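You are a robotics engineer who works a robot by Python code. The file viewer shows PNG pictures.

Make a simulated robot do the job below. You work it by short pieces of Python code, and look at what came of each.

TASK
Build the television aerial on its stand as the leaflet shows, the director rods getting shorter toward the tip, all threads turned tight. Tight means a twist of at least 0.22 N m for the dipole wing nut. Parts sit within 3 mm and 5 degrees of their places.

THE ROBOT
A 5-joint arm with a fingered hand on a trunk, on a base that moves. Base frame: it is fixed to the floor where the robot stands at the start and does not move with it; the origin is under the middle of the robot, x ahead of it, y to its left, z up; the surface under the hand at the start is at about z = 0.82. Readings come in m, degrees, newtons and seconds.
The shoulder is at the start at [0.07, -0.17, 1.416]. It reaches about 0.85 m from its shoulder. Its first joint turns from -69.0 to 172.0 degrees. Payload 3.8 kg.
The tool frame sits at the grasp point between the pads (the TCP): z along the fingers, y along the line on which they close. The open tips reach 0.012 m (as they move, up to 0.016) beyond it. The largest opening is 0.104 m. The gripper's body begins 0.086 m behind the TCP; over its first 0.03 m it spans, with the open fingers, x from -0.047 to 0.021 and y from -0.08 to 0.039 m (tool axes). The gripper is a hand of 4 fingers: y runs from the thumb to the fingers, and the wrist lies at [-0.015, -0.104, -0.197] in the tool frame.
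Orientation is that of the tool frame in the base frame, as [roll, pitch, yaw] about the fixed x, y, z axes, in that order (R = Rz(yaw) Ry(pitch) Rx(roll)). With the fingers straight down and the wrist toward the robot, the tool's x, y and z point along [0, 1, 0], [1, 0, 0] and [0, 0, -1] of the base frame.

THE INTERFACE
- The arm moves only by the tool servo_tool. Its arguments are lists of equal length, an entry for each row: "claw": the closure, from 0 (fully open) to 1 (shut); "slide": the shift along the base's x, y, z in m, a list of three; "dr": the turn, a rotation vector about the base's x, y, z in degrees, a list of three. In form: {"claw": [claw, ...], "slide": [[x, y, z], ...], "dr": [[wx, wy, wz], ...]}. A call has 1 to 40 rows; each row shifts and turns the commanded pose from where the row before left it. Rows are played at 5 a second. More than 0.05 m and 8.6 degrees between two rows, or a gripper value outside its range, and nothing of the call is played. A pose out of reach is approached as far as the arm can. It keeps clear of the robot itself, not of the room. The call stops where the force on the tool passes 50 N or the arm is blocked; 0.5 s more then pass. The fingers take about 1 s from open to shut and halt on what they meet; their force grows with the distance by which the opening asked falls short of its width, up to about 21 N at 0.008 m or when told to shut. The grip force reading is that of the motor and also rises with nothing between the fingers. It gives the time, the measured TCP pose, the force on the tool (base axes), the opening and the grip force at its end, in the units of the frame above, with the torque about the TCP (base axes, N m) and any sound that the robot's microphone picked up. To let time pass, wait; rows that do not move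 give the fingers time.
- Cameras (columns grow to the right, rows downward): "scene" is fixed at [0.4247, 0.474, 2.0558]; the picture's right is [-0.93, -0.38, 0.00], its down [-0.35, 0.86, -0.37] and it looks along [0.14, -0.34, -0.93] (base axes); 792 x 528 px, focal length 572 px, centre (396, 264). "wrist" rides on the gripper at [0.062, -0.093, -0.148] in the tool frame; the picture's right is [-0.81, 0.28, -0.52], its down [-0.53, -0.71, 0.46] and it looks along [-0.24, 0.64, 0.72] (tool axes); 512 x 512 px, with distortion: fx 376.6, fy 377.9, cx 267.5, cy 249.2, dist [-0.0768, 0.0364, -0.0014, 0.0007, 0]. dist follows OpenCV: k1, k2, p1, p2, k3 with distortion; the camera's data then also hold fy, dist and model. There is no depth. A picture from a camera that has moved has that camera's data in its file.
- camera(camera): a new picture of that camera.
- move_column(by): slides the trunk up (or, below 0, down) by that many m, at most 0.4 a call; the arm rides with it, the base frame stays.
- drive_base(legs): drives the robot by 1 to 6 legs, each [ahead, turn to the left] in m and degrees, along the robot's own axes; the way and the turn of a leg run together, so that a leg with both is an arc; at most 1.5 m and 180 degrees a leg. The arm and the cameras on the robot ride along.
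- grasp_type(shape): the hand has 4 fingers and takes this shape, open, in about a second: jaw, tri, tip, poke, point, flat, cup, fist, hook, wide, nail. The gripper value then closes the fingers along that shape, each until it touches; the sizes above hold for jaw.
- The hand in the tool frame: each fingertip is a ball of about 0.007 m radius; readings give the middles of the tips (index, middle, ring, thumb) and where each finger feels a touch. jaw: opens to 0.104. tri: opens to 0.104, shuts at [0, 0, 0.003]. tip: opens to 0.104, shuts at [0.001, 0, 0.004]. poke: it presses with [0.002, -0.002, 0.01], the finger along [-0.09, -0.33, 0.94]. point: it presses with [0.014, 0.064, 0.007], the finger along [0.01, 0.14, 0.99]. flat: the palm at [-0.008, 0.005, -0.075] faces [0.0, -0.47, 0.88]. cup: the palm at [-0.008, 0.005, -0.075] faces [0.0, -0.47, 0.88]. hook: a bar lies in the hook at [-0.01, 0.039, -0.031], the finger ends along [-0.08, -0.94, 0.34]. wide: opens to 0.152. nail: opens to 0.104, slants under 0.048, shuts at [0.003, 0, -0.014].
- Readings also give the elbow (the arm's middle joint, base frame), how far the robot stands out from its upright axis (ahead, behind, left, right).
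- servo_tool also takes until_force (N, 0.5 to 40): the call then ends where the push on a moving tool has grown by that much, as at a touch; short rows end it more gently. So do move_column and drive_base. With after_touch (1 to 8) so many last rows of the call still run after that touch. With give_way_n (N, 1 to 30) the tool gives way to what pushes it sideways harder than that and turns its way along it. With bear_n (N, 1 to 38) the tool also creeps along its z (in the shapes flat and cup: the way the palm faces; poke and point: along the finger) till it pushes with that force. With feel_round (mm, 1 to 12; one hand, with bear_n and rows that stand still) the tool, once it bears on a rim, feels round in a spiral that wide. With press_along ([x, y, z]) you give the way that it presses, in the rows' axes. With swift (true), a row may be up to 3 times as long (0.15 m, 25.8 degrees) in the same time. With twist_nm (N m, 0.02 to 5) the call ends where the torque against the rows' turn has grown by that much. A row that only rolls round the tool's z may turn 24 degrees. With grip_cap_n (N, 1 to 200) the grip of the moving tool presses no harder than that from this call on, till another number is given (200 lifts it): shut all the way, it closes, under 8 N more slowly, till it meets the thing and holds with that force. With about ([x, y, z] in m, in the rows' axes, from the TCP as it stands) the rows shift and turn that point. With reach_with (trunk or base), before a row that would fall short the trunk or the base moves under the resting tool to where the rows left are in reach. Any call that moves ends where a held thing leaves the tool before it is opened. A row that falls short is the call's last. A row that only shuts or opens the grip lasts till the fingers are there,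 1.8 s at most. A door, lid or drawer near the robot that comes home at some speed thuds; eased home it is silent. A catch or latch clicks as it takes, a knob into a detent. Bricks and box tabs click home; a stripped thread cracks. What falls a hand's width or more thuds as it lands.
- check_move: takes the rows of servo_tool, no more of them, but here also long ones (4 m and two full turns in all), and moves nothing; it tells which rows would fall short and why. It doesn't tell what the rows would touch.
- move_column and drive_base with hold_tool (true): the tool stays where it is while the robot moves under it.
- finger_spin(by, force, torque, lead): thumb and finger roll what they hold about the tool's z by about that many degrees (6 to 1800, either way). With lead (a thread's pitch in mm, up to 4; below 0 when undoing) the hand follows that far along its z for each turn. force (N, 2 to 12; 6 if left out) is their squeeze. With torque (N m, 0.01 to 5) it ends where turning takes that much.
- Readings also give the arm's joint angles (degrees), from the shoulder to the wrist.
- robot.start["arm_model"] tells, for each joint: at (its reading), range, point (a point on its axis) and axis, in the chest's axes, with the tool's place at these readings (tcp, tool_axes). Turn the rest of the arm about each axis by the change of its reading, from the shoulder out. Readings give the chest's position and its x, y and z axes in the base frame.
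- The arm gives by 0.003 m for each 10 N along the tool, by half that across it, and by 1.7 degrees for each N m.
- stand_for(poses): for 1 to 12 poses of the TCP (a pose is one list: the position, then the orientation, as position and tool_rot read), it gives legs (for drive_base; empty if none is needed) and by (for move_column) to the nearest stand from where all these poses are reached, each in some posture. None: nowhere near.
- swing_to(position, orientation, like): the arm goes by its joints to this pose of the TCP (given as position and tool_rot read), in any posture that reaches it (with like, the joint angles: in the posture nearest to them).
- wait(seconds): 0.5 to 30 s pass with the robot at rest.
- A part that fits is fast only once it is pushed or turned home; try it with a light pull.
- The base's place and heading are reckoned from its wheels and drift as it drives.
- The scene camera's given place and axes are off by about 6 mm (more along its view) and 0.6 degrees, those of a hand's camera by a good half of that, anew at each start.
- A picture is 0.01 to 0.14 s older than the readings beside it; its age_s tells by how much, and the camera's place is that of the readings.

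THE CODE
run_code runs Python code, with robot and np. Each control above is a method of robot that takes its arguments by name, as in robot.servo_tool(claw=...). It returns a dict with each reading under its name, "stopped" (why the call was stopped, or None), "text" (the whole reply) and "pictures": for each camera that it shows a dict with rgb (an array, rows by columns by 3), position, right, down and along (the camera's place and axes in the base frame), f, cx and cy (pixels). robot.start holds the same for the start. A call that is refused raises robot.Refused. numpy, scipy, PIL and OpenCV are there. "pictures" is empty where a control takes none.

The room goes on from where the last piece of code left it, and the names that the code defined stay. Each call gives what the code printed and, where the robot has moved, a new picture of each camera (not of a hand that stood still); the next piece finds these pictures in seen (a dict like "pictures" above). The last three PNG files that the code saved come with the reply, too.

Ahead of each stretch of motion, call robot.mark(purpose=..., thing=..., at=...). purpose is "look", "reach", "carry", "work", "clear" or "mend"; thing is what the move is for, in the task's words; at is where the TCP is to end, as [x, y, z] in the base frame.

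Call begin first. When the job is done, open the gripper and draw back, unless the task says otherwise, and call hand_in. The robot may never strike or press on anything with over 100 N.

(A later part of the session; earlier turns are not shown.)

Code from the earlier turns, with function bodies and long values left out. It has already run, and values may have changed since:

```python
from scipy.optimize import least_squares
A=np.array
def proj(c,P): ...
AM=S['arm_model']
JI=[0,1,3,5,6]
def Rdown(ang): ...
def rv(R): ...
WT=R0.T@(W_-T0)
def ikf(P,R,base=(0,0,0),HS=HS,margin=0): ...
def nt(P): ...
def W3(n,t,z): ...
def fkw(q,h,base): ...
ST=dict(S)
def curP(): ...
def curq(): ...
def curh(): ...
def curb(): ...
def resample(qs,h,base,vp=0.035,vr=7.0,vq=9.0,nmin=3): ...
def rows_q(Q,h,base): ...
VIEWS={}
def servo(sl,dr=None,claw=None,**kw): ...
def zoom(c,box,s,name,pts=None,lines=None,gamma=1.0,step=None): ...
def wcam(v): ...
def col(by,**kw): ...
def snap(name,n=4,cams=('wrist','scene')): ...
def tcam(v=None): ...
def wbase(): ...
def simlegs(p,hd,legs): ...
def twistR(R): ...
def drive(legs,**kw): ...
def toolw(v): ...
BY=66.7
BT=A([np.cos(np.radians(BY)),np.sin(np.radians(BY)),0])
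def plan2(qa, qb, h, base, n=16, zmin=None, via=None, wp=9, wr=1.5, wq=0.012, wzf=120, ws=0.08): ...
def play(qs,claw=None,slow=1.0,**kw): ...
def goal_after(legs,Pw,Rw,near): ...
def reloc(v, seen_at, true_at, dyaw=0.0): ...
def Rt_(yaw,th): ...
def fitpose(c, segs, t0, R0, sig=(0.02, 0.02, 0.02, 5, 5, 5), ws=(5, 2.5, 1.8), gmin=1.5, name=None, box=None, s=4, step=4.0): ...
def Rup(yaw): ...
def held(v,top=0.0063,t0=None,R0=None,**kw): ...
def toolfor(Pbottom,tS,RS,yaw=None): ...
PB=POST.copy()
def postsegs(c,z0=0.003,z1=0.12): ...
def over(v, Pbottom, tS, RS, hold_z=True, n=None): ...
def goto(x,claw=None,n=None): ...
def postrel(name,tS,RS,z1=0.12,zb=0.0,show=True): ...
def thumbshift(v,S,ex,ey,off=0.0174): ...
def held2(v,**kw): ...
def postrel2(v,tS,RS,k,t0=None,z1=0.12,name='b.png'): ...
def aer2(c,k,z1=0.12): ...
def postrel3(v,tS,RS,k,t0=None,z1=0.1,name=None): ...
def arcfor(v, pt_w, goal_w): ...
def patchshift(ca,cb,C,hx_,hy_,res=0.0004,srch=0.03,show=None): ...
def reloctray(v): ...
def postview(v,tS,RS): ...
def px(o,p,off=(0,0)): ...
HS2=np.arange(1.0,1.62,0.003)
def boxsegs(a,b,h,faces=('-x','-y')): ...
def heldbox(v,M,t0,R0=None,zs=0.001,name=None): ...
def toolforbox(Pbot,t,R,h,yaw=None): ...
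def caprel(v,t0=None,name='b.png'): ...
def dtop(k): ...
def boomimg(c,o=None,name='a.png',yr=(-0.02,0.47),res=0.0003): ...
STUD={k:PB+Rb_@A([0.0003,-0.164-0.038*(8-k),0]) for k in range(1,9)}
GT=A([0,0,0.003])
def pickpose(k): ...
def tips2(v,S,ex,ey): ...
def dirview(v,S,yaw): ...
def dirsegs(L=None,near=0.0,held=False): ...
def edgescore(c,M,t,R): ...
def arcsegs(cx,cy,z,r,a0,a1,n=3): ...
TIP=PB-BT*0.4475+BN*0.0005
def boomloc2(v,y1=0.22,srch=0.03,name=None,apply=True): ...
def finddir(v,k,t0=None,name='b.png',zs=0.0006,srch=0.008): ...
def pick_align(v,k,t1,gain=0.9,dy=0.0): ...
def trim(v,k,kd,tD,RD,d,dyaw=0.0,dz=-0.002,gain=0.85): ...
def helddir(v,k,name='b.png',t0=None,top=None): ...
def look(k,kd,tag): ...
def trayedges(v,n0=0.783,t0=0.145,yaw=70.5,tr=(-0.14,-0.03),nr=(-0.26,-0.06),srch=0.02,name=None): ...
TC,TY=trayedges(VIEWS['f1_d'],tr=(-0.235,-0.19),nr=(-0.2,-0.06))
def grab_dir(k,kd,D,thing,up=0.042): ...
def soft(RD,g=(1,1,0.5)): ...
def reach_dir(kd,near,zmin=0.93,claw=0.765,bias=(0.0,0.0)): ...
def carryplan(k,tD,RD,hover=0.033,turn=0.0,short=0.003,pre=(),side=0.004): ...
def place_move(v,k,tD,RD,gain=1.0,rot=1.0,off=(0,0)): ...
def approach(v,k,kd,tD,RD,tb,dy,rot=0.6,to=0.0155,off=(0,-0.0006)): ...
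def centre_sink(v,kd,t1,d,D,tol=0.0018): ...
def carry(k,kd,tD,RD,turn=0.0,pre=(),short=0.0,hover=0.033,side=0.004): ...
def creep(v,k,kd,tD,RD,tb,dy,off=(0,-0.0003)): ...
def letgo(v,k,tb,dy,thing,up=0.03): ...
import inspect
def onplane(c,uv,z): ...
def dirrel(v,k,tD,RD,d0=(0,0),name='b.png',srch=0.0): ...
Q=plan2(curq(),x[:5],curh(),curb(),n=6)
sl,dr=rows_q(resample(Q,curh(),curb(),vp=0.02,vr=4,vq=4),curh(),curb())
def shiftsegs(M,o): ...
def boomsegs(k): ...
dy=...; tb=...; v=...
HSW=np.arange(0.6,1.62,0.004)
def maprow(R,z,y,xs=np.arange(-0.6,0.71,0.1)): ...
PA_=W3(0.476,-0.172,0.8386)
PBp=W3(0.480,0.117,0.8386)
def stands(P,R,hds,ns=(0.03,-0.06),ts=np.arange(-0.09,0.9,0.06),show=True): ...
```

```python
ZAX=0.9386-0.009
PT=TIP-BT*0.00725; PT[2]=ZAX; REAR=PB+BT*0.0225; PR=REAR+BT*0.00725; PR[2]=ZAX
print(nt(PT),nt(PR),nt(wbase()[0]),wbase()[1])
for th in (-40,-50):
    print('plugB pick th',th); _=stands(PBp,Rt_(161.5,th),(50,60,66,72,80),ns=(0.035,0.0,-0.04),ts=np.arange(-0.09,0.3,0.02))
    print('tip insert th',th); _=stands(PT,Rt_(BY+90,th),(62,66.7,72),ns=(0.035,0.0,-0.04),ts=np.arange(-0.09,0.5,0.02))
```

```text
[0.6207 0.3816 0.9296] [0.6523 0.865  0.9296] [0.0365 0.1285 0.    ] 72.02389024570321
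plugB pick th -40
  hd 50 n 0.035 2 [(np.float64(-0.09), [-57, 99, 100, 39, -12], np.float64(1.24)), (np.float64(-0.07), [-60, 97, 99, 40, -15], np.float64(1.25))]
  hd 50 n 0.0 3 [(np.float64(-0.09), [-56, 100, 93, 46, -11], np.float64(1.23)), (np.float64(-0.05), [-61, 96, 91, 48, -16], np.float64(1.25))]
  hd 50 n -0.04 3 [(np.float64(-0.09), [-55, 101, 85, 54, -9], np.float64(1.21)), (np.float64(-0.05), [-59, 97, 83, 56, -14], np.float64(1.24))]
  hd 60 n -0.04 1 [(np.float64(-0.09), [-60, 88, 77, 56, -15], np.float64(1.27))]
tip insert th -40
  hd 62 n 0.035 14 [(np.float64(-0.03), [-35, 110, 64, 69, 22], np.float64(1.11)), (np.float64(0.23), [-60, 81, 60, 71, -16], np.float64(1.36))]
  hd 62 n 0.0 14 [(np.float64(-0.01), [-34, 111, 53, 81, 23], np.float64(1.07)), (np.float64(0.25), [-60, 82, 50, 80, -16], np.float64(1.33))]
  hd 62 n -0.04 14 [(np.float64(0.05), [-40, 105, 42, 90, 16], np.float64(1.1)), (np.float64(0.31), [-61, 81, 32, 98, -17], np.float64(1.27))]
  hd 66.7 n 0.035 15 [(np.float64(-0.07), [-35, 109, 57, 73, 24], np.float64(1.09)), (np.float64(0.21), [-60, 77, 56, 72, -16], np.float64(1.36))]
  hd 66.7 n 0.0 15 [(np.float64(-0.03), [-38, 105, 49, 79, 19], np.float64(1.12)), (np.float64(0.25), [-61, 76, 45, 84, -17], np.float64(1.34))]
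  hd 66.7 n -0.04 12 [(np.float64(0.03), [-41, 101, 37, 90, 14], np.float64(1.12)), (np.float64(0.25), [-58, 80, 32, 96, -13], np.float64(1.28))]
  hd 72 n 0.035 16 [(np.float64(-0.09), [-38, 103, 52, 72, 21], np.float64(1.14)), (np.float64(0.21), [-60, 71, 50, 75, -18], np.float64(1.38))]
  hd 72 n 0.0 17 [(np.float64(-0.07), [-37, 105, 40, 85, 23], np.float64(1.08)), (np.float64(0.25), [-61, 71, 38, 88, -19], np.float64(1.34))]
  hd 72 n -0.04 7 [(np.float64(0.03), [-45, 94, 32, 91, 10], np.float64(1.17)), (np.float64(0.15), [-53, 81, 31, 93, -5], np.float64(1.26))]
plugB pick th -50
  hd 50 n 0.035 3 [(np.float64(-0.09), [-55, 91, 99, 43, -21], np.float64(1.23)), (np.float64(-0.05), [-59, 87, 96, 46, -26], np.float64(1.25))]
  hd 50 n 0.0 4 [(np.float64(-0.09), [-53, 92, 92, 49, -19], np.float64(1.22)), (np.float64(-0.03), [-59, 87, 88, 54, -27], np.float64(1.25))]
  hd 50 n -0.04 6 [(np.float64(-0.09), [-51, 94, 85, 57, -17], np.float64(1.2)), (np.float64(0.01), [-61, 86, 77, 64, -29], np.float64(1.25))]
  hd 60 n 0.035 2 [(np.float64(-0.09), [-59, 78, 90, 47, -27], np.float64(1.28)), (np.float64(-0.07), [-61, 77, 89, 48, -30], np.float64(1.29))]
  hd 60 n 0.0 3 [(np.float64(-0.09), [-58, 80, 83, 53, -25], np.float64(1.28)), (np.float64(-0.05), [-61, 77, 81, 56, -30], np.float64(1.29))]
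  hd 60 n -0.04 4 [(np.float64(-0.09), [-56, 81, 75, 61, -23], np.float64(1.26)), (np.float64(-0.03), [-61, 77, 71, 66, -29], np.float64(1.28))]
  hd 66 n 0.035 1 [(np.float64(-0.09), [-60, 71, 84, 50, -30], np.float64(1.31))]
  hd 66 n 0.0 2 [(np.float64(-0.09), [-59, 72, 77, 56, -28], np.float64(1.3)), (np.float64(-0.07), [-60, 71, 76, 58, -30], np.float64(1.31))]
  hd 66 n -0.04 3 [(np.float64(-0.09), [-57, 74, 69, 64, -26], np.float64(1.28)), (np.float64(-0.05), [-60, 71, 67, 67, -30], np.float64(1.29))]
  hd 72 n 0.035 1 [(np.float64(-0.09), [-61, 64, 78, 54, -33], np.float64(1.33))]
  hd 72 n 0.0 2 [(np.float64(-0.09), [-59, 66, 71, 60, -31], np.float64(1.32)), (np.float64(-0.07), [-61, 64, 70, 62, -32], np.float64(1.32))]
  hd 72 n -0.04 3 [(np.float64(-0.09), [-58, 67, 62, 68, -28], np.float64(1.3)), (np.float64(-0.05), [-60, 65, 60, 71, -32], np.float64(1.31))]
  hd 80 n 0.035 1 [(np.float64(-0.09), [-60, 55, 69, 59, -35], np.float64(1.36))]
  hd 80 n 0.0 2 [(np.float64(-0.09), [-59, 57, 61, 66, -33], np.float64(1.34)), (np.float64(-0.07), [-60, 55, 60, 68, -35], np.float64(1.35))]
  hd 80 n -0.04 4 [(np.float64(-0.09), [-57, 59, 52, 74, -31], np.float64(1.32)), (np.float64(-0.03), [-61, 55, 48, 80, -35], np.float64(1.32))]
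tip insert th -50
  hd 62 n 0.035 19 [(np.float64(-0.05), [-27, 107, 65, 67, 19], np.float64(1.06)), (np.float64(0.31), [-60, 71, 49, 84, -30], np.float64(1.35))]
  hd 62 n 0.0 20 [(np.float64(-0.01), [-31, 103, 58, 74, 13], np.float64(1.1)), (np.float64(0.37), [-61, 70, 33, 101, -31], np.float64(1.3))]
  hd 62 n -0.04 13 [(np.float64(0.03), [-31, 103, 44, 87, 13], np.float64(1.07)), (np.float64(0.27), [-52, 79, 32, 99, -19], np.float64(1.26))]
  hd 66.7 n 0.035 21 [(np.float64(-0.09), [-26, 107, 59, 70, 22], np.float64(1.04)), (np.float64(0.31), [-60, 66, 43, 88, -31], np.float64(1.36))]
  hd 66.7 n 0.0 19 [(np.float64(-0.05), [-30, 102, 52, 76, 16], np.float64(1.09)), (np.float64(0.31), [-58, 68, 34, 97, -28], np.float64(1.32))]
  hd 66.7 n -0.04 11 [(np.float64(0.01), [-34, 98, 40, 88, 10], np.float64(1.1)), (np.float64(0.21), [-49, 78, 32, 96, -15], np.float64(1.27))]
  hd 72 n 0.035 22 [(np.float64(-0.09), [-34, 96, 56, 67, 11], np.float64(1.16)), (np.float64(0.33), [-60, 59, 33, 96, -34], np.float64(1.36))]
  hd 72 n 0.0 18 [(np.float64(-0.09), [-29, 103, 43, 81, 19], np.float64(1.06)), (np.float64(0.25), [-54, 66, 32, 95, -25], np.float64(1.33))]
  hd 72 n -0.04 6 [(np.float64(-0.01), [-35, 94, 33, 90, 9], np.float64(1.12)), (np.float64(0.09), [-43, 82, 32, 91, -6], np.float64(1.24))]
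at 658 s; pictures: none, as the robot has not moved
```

```python
TH=-50; RREL=Rup(0).T@Rt_(90,TH); GP=A([0.0005,-0.001,0.0035]); print(GT,RREL.round(2))
def plugtool(C,yaw,pt=GP,Rr=None):
    R=Rup(yaw)@(RREL if Rr is None else Rr); return C-R@pt,R
Pg,Rw=plugtool(PBp,71.5)
legs=[[-0.208,-8]]; p1,h1=simlegs(*wbase(),legs); x=goal_after(legs,Pg,Rw,[-59,75,82,53,-28]); print(nt(p1),h1,x)
Q=plan2(curq(),x[:5],1.487,(p1[0],p1[1],h1),zmin=0.96)
for q in Q[::2]:
    p,R,pts=fkw(q,1.487,(p1[0],p1[1],h1)); print(q.round(0),'tcp',nt(p).round(3),'cam',nt(p+R@A([0.062,-0.093,-0.148])).round(3),'wrist',nt(p+R@WT).round(3),'elbow',nt(pts[2]).round(3))
sl,dr=rows_q(resample(Q,curh(),curb(),vp=0.035,vr=7,vq=9),curh(),curb()); print(len(sl),robot.check_move(claw=[0]*len(sl),slide=sl,dr=dr)['text'])
```

```text
[0.    0.    0.003] [[-0.   -1.    0.  ]
 [-0.64  0.    0.77]
 [-0.77  0.   -0.64]]
[ 0.0275 -0.0791  0.    ] 64.02389024570321 [-60.8444  72.6465  84.2139  50.9161 -30.3895   1.3067]
Traceback (most recent call last):
  File "code352", line 6, in <module>
    Q=plan2(curq(),x[:5],1.487,(p1[0],p1[1],h1),zmin=0.96)
  File "code143", line 4, in plan2
    pa,Ra,_=fkw(qa,h,base); pb,Rb,_=fkw(qb,h,base); w=rv(Rb@Ra.T); S_=np.linspace(0,1,n+1)[1:-1]; Q0=plan(qa,qb,h,base,n=n,via=via)[1:-1]
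            ~~~^^^^^^^^^^^
  File "code11", line 3, in fkw
    p,R,pts=fk(q,True); Rb=Rz(base[2]); o=A([base[0],base[1],h]); return Rb@p+o,Rb@R,[Rb@x+o for x in pts]
            ~~^^^^^^^^
  File "code4", line 10, in fk
    pts.append(R@PT[i]+t)
               ~^~~~~~
ValueError: matmul: Input operand 1 does not have enough dimensions (has 0, gufunc core with signature (n?,k),(k,m?)->(n?,m?) requires 1)
at 658 s; pictures: none, as the robot has not moved
```

```python
import linecache
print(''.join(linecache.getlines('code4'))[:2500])
used=set()
for k_,f in list(globals().items()):
    if inspect.isfunction(f) and f.__code__.co_filename.startswith('code'):
        def names(co):
            s=set(co.co_names)
            for c_ in co.co_consts:
                if inspect.iscode(c_): s|=names(c_)
            return s
        for nm in ('PT','PR','TH','GP','REAR','ZAX','PA_','RREL','NB','HSW','a_','b_'):
            if nm in names(f.__code__): used.add((nm,k_))
print(sorted(used))
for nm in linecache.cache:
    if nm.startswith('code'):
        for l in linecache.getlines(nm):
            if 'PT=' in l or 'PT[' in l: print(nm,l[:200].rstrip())
```

```text
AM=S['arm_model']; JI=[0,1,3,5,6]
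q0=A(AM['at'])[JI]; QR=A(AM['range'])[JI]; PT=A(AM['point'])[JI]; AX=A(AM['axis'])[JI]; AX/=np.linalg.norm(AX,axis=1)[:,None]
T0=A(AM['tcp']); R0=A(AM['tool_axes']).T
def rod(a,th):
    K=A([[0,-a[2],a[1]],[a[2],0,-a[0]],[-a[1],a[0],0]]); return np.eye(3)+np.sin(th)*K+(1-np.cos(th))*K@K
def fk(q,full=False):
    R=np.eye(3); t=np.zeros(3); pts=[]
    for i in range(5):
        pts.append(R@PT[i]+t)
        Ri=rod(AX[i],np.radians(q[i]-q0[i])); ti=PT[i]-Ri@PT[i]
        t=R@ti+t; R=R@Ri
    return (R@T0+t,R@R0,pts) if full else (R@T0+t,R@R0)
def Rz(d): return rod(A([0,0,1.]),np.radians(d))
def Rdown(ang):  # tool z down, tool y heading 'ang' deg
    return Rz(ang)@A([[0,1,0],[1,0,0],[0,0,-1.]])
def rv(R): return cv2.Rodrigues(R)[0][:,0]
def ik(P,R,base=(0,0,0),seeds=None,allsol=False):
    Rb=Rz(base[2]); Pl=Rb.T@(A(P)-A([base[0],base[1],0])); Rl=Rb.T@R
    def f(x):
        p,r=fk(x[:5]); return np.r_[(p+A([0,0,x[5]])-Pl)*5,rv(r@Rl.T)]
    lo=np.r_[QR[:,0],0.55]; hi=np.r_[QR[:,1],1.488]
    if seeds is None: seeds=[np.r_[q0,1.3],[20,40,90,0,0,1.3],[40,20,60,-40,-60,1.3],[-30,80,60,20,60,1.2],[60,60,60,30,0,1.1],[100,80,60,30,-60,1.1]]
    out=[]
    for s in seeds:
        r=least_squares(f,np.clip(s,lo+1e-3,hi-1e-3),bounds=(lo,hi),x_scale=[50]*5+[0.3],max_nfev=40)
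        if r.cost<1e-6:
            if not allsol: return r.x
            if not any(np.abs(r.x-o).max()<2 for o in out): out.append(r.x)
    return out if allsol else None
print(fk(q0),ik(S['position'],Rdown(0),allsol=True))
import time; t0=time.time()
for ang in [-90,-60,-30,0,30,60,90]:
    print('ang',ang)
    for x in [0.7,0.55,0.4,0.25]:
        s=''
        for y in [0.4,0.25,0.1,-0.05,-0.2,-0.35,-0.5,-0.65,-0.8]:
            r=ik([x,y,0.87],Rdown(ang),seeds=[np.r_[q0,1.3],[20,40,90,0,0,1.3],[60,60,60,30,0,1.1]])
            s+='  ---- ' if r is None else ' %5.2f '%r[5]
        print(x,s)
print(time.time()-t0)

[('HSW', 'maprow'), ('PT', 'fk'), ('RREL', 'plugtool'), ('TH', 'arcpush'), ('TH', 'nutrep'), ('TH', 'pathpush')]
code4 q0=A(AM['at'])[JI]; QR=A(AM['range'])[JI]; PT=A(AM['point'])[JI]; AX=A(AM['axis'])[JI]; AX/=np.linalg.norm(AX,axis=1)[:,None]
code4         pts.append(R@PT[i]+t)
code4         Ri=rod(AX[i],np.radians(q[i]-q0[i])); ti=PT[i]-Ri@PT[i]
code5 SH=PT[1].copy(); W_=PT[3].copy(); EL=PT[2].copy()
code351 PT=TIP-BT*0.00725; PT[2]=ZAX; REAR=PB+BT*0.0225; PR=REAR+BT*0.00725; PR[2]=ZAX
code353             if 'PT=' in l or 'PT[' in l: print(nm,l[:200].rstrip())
at 658 s; pictures: none, as the robot has not moved
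```

```python
PTIP=PT.copy(); PT=A(AM['point'])[JI]
print(fkw(curq(),curh(),curb())[0],curP())
Q=plan2(curq(),x[:5],1.487,(p1[0],p1[1],h1),zmin=0.96)
for q in Q[::2]:
    p,R,pts=fkw(q,1.487,(p1[0],p1[1],h1)); print(q.round(0),'tcp',nt(p).round(3),'cam',nt(p+R@A([0.062,-0.093,-0.148])).round(3),'wrist',nt(p+R@WT).round(3),'elbow',nt(pts[2]).round(3))
sl,dr=rows_q(resample(Q,curh(),curb(),vp=0.035,vr=7,vq=9),curh(),curb()); print(len(sl),robot.check_move(claw=[0]*len(sl),slide=sl,dr=dr)['text'])
```

```text
[0.7281 0.1507 0.9512] [0.7277 0.1511 0.9508]
[-51.  73.  75.  11.  78.] tcp [0.644 0.116 0.981] cam [0.562 0.037 1.128] wrist [0.634 0.008 1.177] elbow [ 0.52  -0.123  1.403]
[-49.  70.  73.  20.  61.] tcp [0.625 0.117 0.976] cam [0.557 0.009 1.111] wrist [ 0.631 -0.003  1.165] elbow [ 0.513 -0.133  1.389]
[-48.  67.  72.  28.  44.] tcp [0.605 0.117 0.974] cam [ 0.556 -0.015  1.094] wrist [ 0.626 -0.015  1.153] elbow [ 0.505 -0.142  1.377]
[-48.  65.  72.  36.  30.] tcp [0.584 0.117 0.976] cam [ 0.557 -0.035  1.078] wrist [ 0.621 -0.025  1.144] elbow [ 0.5   -0.149  1.37 ]
[-49.  65.  73.  42.  16.] tcp [0.563 0.117 0.982] cam [ 0.559 -0.048  1.067] wrist [ 0.614 -0.033  1.14 ] elbow [ 0.498 -0.154  1.37 ]
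[-51.  65.  75.  46.   4.] tcp [0.542 0.116 0.991] cam [ 0.563 -0.054  1.062] wrist [ 0.608 -0.036  1.141] elbow [ 0.499 -0.156  1.375]
[-54.  67.  77.  49.  -8.] tcp [0.521 0.116 1.001] cam [ 0.567 -0.054  1.061] wrist [ 0.601 -0.036  1.145] elbow [ 0.503 -0.154  1.385]
[-57.  69.  81.  50. -19.] tcp [0.5   0.115 1.012] cam [ 0.571 -0.048  1.064] wrist [ 0.594 -0.032  1.152] elbow [ 0.51  -0.149  1.398]
[-61.  73.  84.  51. -30.] tcp [0.479 0.115 1.022] cam [ 0.575 -0.037  1.069] wrist [ 0.586 -0.025  1.16 ] elbow [ 0.517 -0.139  1.412]
19 every row is in reach
fingertips at the last pose, as now bent (base frame): [[0.554, 0.192, 0.987], [0.56, 0.148, 1.036], [0.563, 0.153, 1.052], [0.582, 0.185, 0.989]]
at 658 s; pictures: scene, wrist
```

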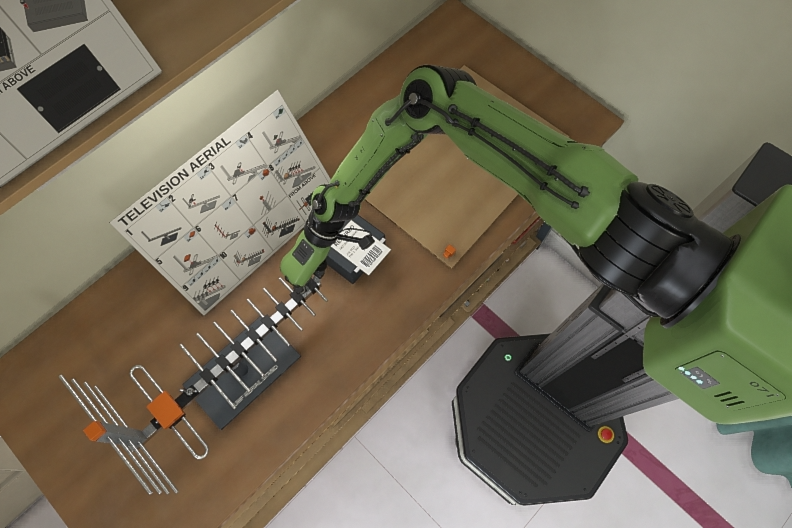

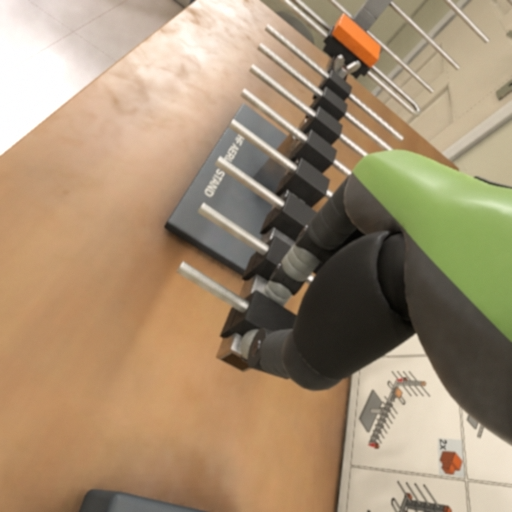

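```python
letgo(v,1,tb,dy,'eighth director rod',up=0.029)
v=snap('pB_0')
robot.mark(purpose='reach',thing='tip end plug',at=Pg.tolist())
drive([[-0.208,-10]])
v=snap('pB_a')
```

```text
base now [0.0362 0.1281] 72.12
stop: None | P [0.7276 0.1509 0.9503] nt [0.6355 0.3851 0.9503] rpy [179.2, 0.3, 154.3] F [-0.6, -0.7, 0.9] T [0.0, -0.02, 0.02] gap 0.021 gf 0.0
   q [-51.3  73.2  74.8  10.8  78.1] h 1.457 base [0.0819, 0.0983, 70.6] clk 659.9
    {'mean force': [-0.21, -0.94, 1.54], 'touch': [[0.0001, 0.0294, -0.0086], None, None, None], "joints allow a turn about the tool's z of": [0.0, 0.0]}
[[-0.0003, 0.0161, 0.0037], [-0.0096, -0.0027, -0.0591], [-0.0253, -0.0037, -0.0659], [0.0001, -0.0166, 0.0014]] [[0.0001, 0.0294, -0.0086], None, None, None]
stop: None | P [0.7303 0.1507 0.9784] nt [0.6381 0.3858 0.9784] rpy [179.3, 0.2, 154.4] F [1.6, -0.3, 0.2] T [-0.02, 0.04, 0.01] gap 0.0223 gf 0.0
   q [-51.4  73.4  74.9  10.9  78.3] h 1.4843 base [0.0819, 0.0984, 70.6] clk 660.9
stop: None | P [ 0.6434 -0.1533  0.9791] nt [0.6577 0.0703 0.9791] rpy [179.6, 0.3, 144.0] F [0.0, -0.4, 0.2] T [0.01, 0.02, -0.04] gap 0.0236 gf 0.1
   q [-51.4  73.5  74.9  10.8  78.3] h 1.4848 base [-0.0055, -0.0905, 60.7] clk 662.7
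   base by wheels [ 0.0248 -0.0746] hd 61.7 | by command [ 0.0236 -0.0784] hd 62.1
at 663 s; pictures: scene, wrist
```

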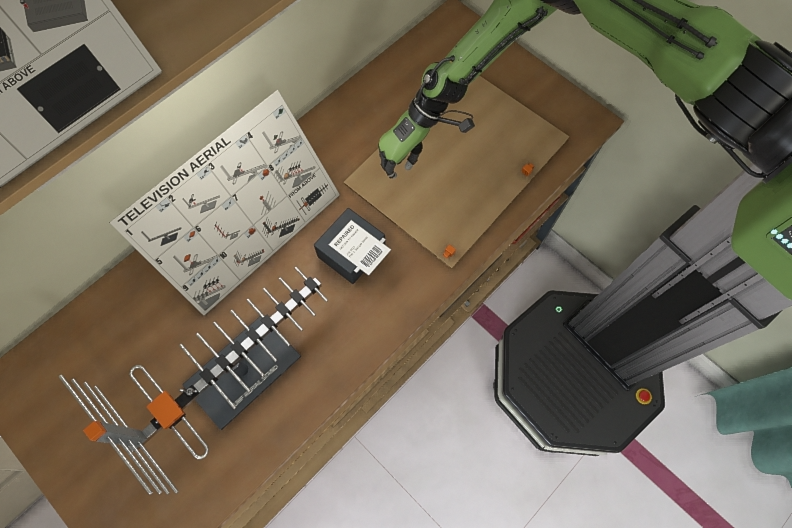

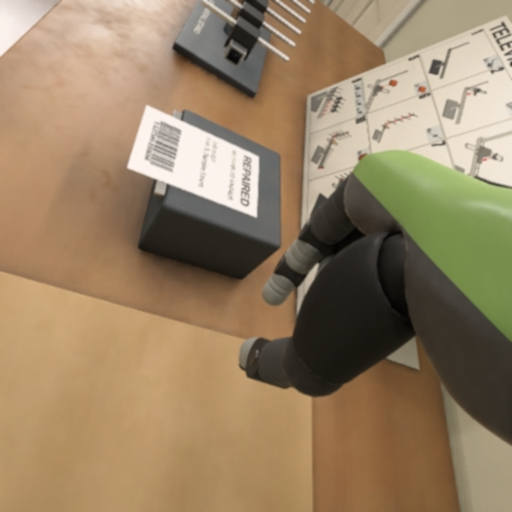

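```python
t_,yw=trayedges(v,*nt(TC)[:2],TY,tr=(-0.12,-0.05),nr=(-0.21,-0.06),srch=0.012)
assert np.linalg.norm(t_-TC)<0.012
reloc(v,t_,TC,(yw-TY)*0.6)
x=goal_after([],Pg,Rw,[-59,75,82,53,-28]); print(x)
r=play(plan2(curq(),x[:5],curh(),curb(),zmin=0.96),claw=0.70)
v=snap('pB_b')
```

```text
fit mm [ 0.19 -0.18  0.  ] deg [-0.    0.   -0.05] | sd [0.24 0.3  0.1  0.02 0.02 0.11] n 53 inl 1.00
[0.7872 0.1453 0.8295] 71.03
base now [ 0.0286 -0.0766] 62.16
[-60.7239  74.639   86.0468  49.9229 -29.8688   1.3005]
stop: None | P [ 0.4875 -0.0764  1.0265] nt [0.485  0.0907 1.0265] rpy [179.8, 50.1, -110.5] F [0.3, 0.1, 0.2] T [0.01, 0.01, 0.0] gap 0.0314 gf 0.0
   q [-60.6  74.7  86.2  49.8 -29.7] h 1.4858 base [-0.0056, -0.0905, 60.6] clk 666.9
    {"joints allow a turn about the tool's z of": [20.0, 0.0]}
at 667 s; pictures: scene, wrist
```

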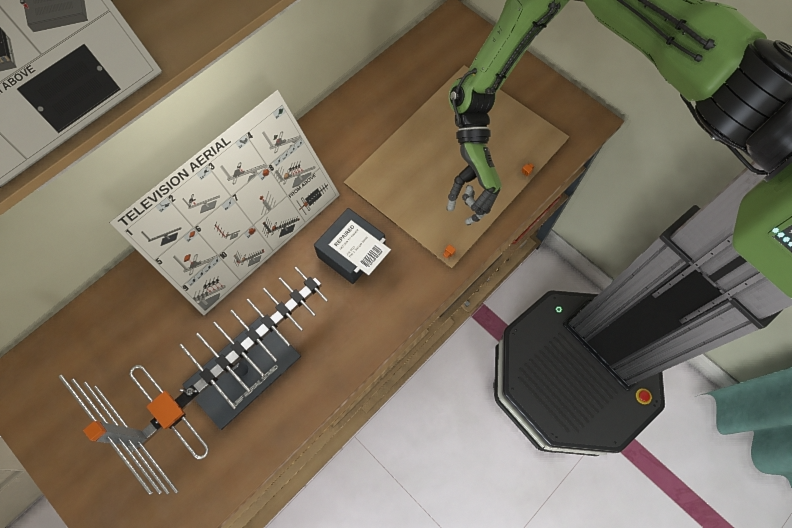

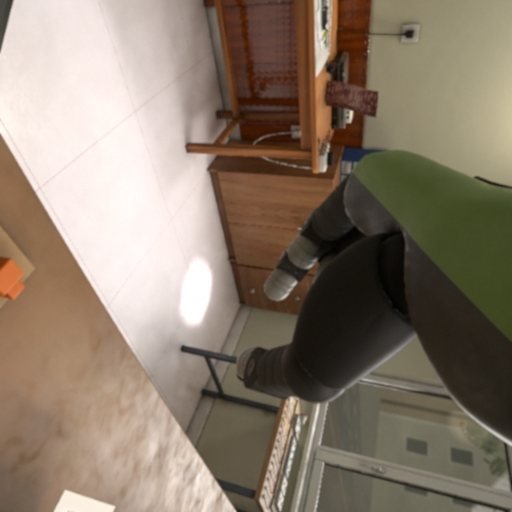

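```python
r=col(-(curP()[2]-Pg[2]-0.030))
v=snap('pB_c'); c=wcam(v)
HW,HL,HH,SW,SL=0.0185/2,0.0145/2,0.0183/2,0.006,0.010
def boxe(lo,hi,cam_local):
    # edges of a box that border a face seen from the camera
    E=[]; lo=A(lo); hi=A(hi)
    for ax in range(3):
        o=[i for i in range(3) if i!=ax]
        for s0 in (0,1):
            for s1 in (0,1):
                p=np.zeros(3); p[o[0]]=(lo,hi)[s0][o[0]]; p[o[1]]=(lo,hi)[s1][o[1]]
                vis=[(cam_local[o[0]]-p[o[0]])*(2*s0-1)>0,(cam_local[o[1]]-p[o[1]])*(2*s1-1)>0]
                if any(vis):
                    a=p.copy(); b=p.copy(); a[ax]=lo[ax]+0.0008; b[ax]=hi[ax]-0.0008; E.append((tuple(a),tuple(b)))
    return E
def plugedges(c,t,R,stem=False):
    cl=(A(c['position'])-t)@R; E=boxe((-HW,-HL,-HH),(HW,HL,HH),cl)
    return E+(boxe((-SW,HL,-SW),(SW,HL+SL,SW),cl) if stem else [])
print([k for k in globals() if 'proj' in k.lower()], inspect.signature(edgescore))
```

```text
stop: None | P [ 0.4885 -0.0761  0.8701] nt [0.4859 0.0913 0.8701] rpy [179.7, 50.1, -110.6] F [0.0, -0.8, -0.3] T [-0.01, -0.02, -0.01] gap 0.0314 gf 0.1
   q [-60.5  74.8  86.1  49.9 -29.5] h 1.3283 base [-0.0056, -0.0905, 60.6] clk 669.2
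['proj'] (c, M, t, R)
at 669 s; pictures: scene, wrist
```

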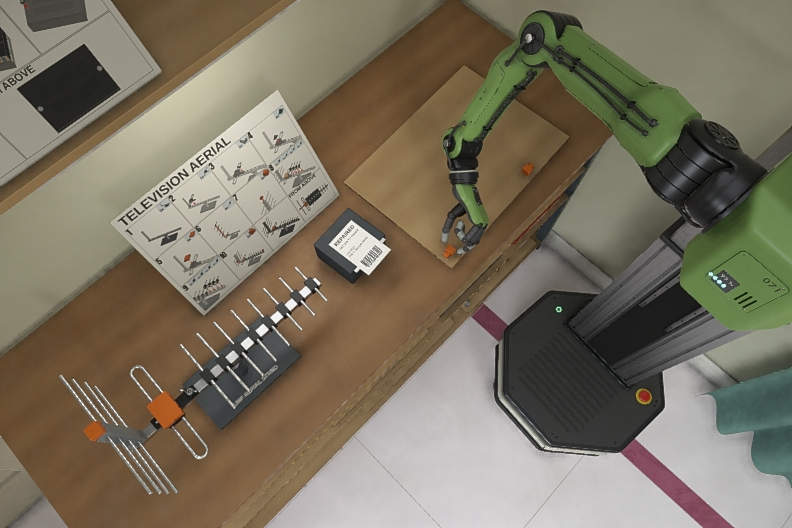

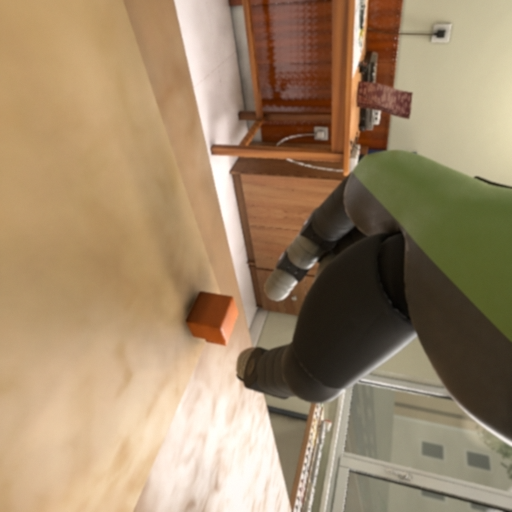

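```python
def findplug(v,t0,yaw,zs=0.0015,srch=0.008,name='b.png',keep=None):
    c=wcam(v); R0_=Rup(yaw); M=plugedges(c,t0,R0_)
    if keep is not None: M=[M[i] for i in keep]
    if srch:
        u=unit(t0-A(c['position'])); e1=unit(np.cross(u,[0,0,1.])); e2=np.cross(e1,u); G=np.arange(-srch,srch+1e-9,0.001)
        _,a,b=max((edgescore(c,M,t0+e1*a+e2*b,R0_),a,b) for a in G for b in G); t0=t0+e1*a+e2*b
    t,R=fitpose(c,M,t0,R0_,sig=(0.01,0.01,zs,0.05,0.05,3),ws=(3,2,1.5),step=1.5,name=name,s=8); return t,R
def unit(x): return A(x,float)/np.linalg.norm(x)
t1,R1=findplug(v,PBp,71.5,zs=0.003); print(nt(t1),twistR(R1@Rup(0).T@Rdown(0)))
cb=wcam(VIEWS['pB_b']); zoom(cb,(0,240,60,320),9,'a.png',lines=[proj(cb,A([t1+R1@A(a),t1+R1@A(b)])) for a,b in plugedges(cb,t1,R1,True)])
zoom(c,(170,275,260,365),9,'c.png')
```

```text
fit mm [ 5.27 -8.35  4.64] deg [-0.    0.    0.25] | sd [0.24 0.4  0.19 0.05 0.05 0.38] n 114 inl 1.00
[0.4844 0.1086 0.8442] (np.float64(71.75177188220933), np.float64(0.0037605086511415505))
at 669 s; pictures: b.png, a.png, c.png
```

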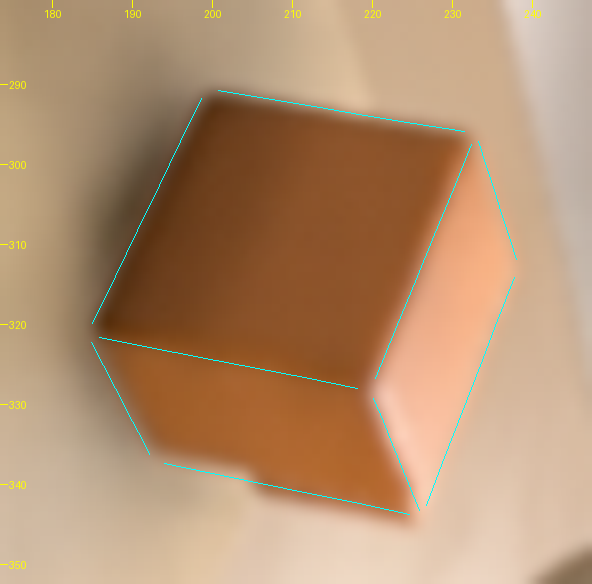

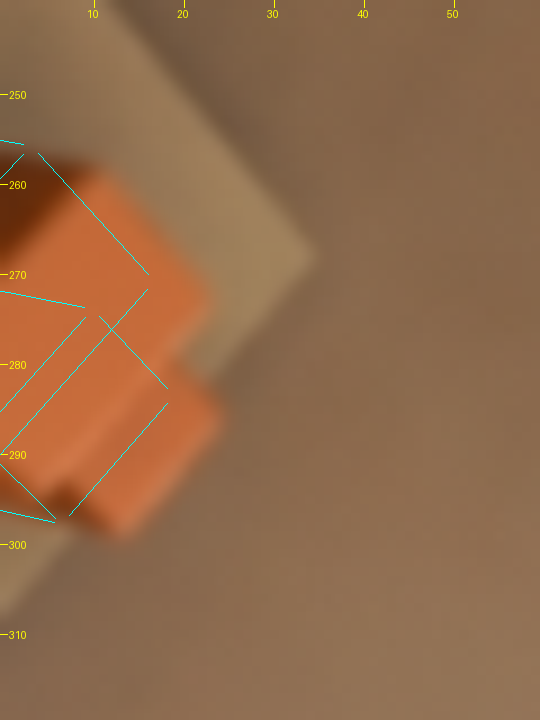

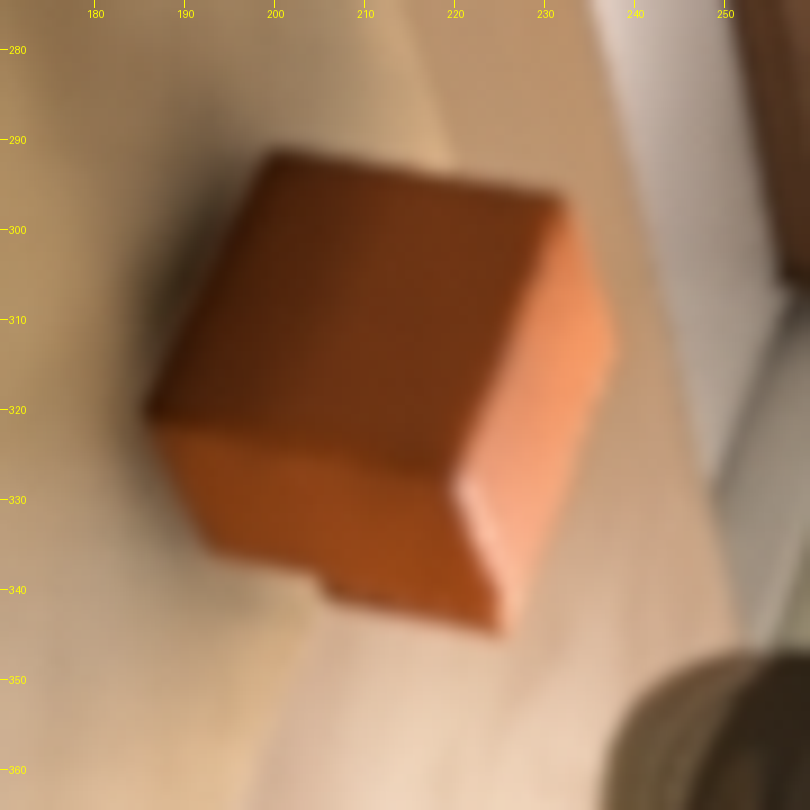

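```python
obs=[(cb,(-1,-1,1,0),(10.5,258.5)),(cb,(-1,1,1,0),(23.4,272.3)),(cb,(-1,1,1,1),(24.9,286)),(cb,(1,1,1,1),(13,299.9)),
     (c,(-1,-1,1,0),(232.5,296.0)),(c,(-1,1,1,0),(238.3,312.5)),(c,(1,-1,1,0),(219.8,328)),(c,(-1,-1,-1,0),(199,290.7)),(c,(1,-1,-1,0),(185.3,321)),(c,(1,1,-1,0),(192.5,336.5)),(c,(1,1,-1,1),(205.5,341.7)),(c,(1,1,1,1),(225.7,345.6))]
def cor(p,s): hw,hl,hh,sw,sl=p; return A([s[0]*hw,s[1]*hl,s[2]*hh]) if not s[3] else A([s[0]*sw,hl+sl,s[2]*sw])
def f_(x): return np.concatenate([proj(cc,(x[:3]+Rup(x[3])@cor(x[4:],s))[None])[0]-A(u) for cc,s,u in obs])
s_=least_squares(f_,np.r_[PBp,71.5,HW,HL,HH,SW,SL],x_scale=[.001]*3+[1]+[.001]*5); print(nt(s_.x[:3]),s_.x[3],(s_.x[4:]*[2000,2000,2000,2000,1000]).round(1),f_(s_.x).round(1))
```

```text
[0.4803 0.1152 0.8408] 71.03050575856265 [19.  14.5 18.9 11.7 10.6] [ 0.2 -1.   0.1 -0.1  0.  -0.6  0.2 -1.   0.2  0.6 -0.6  0.4 -0.2 -0.1  0.4  0.4 -0.6 -0.  -0.1 -0.1  0.5  0.5  0.   0.7]
at 669 s; pictures: none, as the robot has not moved
```

```python
HW,HL,HH,SW,SL=0.0095,0.00725,0.0095,0.0059,0.0105
CB=s_.x[:3].copy(); YB=s_.x[3]
def reltool(v,C,yaw):
    o,Rt=toolw(v); R=Rup(yaw); F=A(ST['fingertips'])[[0,3]]
    D=((o+F@Rt.T)-C)@R; w=np.degrees(rv(R.T@Rt@RREL.T)); print('index, thumb rel plug',(D*1000).round(1).tolist(),'tool turn',w.round(1)); return D
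D=reltool(v,CB,YB); print(ST['fingertips'])
t2,R2=findplug(v,CB,YB,zs=0.0005,srch=0); print(nt(t2))
```

```text
index, thumb rel plug [[-23.4, -2.1, 27.7], [21.5, -2.8, 28.8]] tool turn [0.1 0.1 0.4]
[[0.0, 0.0214, 0.0039], [-0.0083, -0.0043, -0.0469], [-0.0249, -0.0065, -0.0555], [-0.0003, -0.0235, 0.0024]]
fit mm [ 1.02 -1.82  0.94] deg [0.   0.01 0.82] | sd [0.23 0.39 0.19 0.05 0.05 0.38] n 112 inl 0.99
[0.4813 0.1134 0.8417]
at 669 s; pictures: b.png
```

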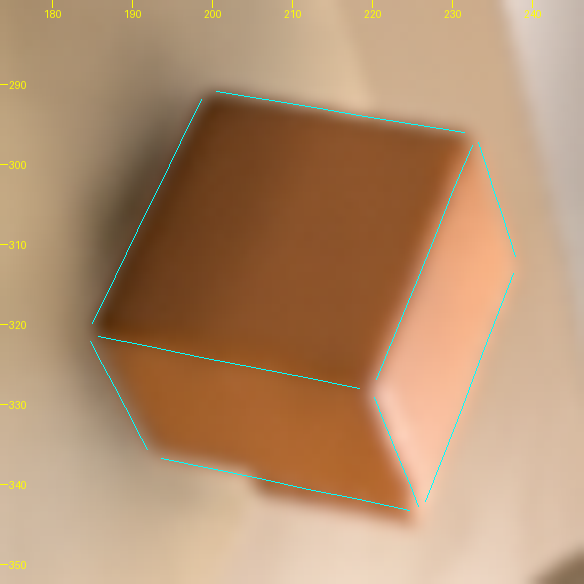

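```python
r=col(-0.0275,until_force=2.5)
v=snap('pB_d'); c2=wcam(v)
t2,R2=findplug(v,CB,YB,zs=0.0002,srch=0.003,keep=None); print(nt(t2)); D=reltool(v,t2,YB)
```

```text
stop: None | P [ 0.4883 -0.076   0.8431] nt [0.4857 0.0914 0.8431] rpy [179.9, 50.1, -110.6] F [0.2, 1.1, -0.6] T [0.02, -0.02, -0.02] gap 0.0314 gf 0.1
   q [-60.5  74.7  86.3  49.6 -29.6] h 1.3018 base [-0.0056, -0.0905, 60.6] clk 671.5
fit mm [-0.12 -0.14 -0.32] deg [0.01 0.   2.91] | sd [0.21 0.35 0.11 0.05 0.05 0.44] n 105 inl 1.00
[0.482  0.1159 0.8395]
index, thumb rel plug [[-24.0, -1.1, 0.5], [20.9, -1.8, 1.7]] tool turn [-0.1  0.1  0.3]
at 672 s; pictures: scene, wrist, b.png
```

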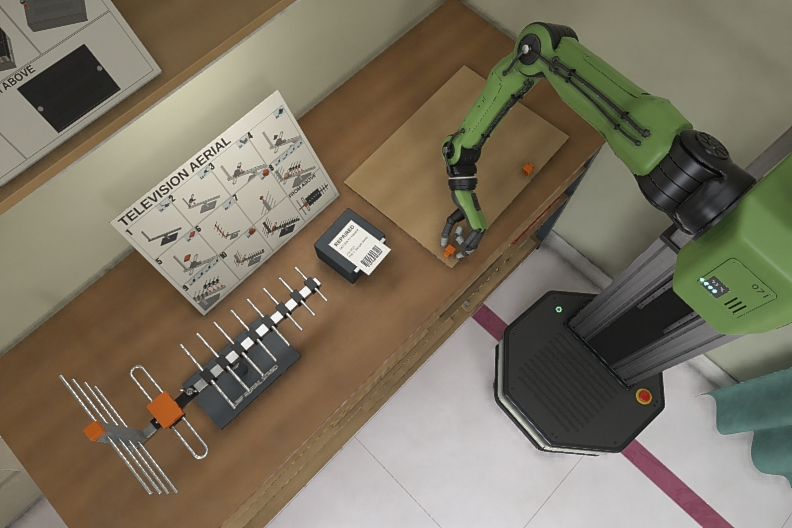

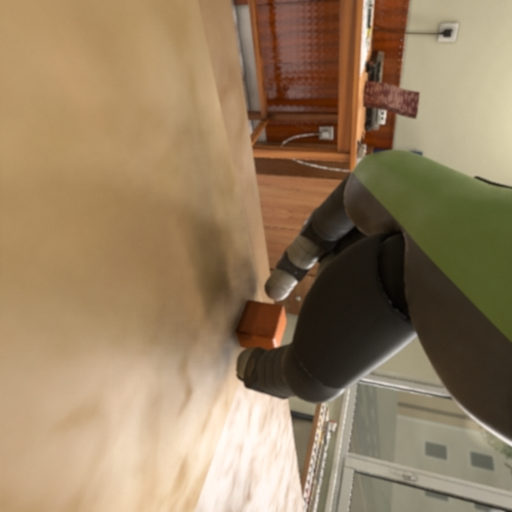

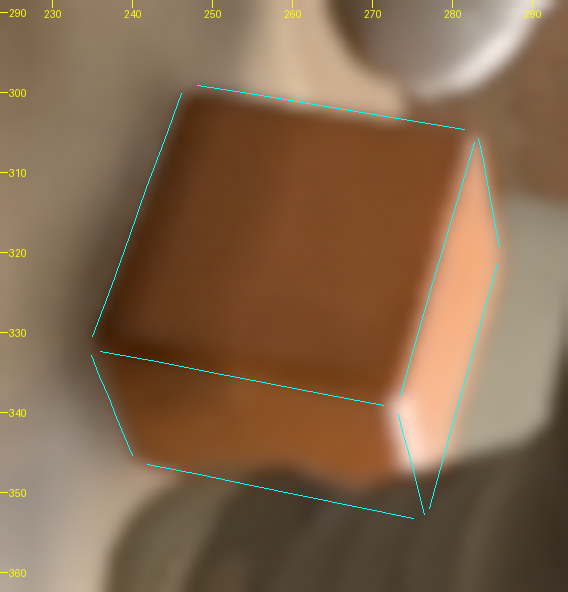

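```python
reloc(v,A([t2[0],t2[1],PBp[2]]),PBp)
Pi,Ri=plugtool(PTIP-BT*(0.0105+0.028),BY); p0,h0=wbase()
for a in (0.14,0.18,0.22,0.26):
    legs=[[0.05,11.5],[a,BY-h0-11.5]]; p1,h1=simlegs(p0,h0,legs); x=goal_after(legs,Pi,Ri,[-56,72,50,80,-24]); print(a,nt(p1).round(3),x.round(2))
servo([[0,0,0]]*3,claw=[0.85,1,1],grip_cap_n=11)
robot.mark(purpose='carry',thing='tip end plug',at=plugtool(PTIP,BY)[0].tolist())
col(0.055); print(ST['fingertips'],ST['touch'])
v=snap('pB_e')
```

```text
base now [ 0.0256 -0.0798] 62.12
0.14 [0.029 0.11  0.   ] [-50.89  75.92  56.    72.36 -17.72   1.34]
0.18 [0.029 0.15  0.   ] [-53.32  72.99  53.32  75.69 -21.47   1.36]
0.22 [0.029 0.19  0.   ] [-55.63  70.32  50.28  79.46 -24.93   1.36]
0.26 [0.029 0.23  0.   ] [-57.84  67.87  46.85  83.68 -28.12   1.36]
stop: None | P [ 0.4883 -0.076   0.8431] nt [0.4857 0.0914 0.8431] rpy [179.9, 50.1, -110.6] F [0.2, -0.1, -0.8] T [0.01, -0.04, 0.04] gap 0.0175 gf 11.2
   q [-60.5  74.7  86.3  49.6 -29.6] h 1.3018 base [-0.0056, -0.0905, 60.6] clk 673.2
    {'mean force': [0.1, 0.12, 0.13], 'touch': [[0.0012, 0.0092, 0.0027], None, None, [-0.0001, -0.0116, 0.0028]], "joints allow a turn about the tool's z of": [0.0, 0.0]}
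stop: None | P [ 0.4872 -0.0761  0.8991] nt [0.4847 0.0909 0.8991] rpy [179.8, 50.1, -110.7] F [-0.4, 0.3, 0.1] T [-0.02, -0.01, 0.01] gap 0.0175 gf 11.4
   q [-60.6  74.7  86.2  49.8 -29.7] h 1.3581 base [-0.0056, -0.0905, 60.6] clk 674.3
    {'touch': [[0.0005, 0.0083, 0.0028], None, None, [0.0006, -0.011, 0.0027]]}
[[0.0015, 0.0126, 0.0033], [-0.0086, -0.0024, -0.0595], [-0.0247, -0.0037, -0.0647], [-0.0001, -0.016, 0.0036]] [[0.0005, 0.0083, 0.0028], None, None, [0.0006, -0.011, 0.0027]]
at 674 s; pictures: scene, wrist
```

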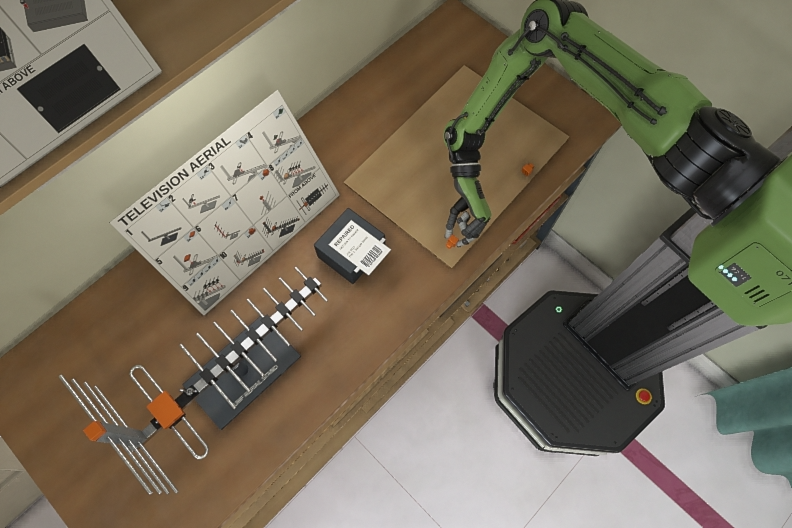

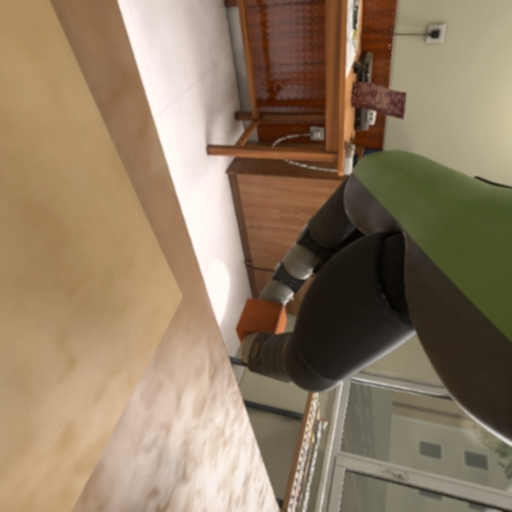

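```python
zoom(wcam(v),(222,280,302,360),10,'a.png',gamma=0.8)
e=0.001
MH=[((-HW+e,-HL,-HH),(HW-e,-HL,-HH)),((-HW+e,-HL,HH),(HW-0.003,-HL,HH)),((-HW,-HL,-HH+e),(-HW,-HL,HH-e)),((-HW,-HL+e,HH),(-HW,HL-e,HH)),((-HW+e,HL,HH),(0.0,HL,HH)),((HW,-HL+e,-HH),(HW,HL-0.004,-HH))]
def heldplug(v,t0=None,name='c.png',rs=2.0):
    c=tcam(v); F=A(v['tips'] if 'tips' in v else ST['fingertips'])[[0,3]]; t0=A([-0.0005,F[:,1].mean(),0.0045]) if t0 is None else t0
    t,R=fitpose(c,MH,t0,RREL.T,sig=(0.01,0.0002,0.01,rs,rs*2,rs),ws=(3,2,1.5),step=1.2,name=name,s=10)
    print('   plug in hand',(t*1000).round(1),'rel pinch (plug axes)',((t-F.mean(0))@RREL.T*1000).round(1),'turn (plug axes)',np.degrees(rv(RREL@R)).round(1)); return t,R
tP,RP=heldplug(v); print(v.keys())
```

```text
fit mm [ 0.02 -0.01 -0.52] deg [ 0.95 -0.21 -0.15] | sd [0.14 0.19 0.08 0.38 0.51 1.23] n 75 inl 1.00
   plug in hand [-0.1 -1.7  4.8] rel pinch (plug axes) [ 0.   1.6 -0.3] turn (plug axes) [ 1.  -0.2 -0.2]
dict_keys(['wrist', 'scene', 'P', 'R', 'st', 'odo'])
at 674 s; pictures: a.png, c.png
```

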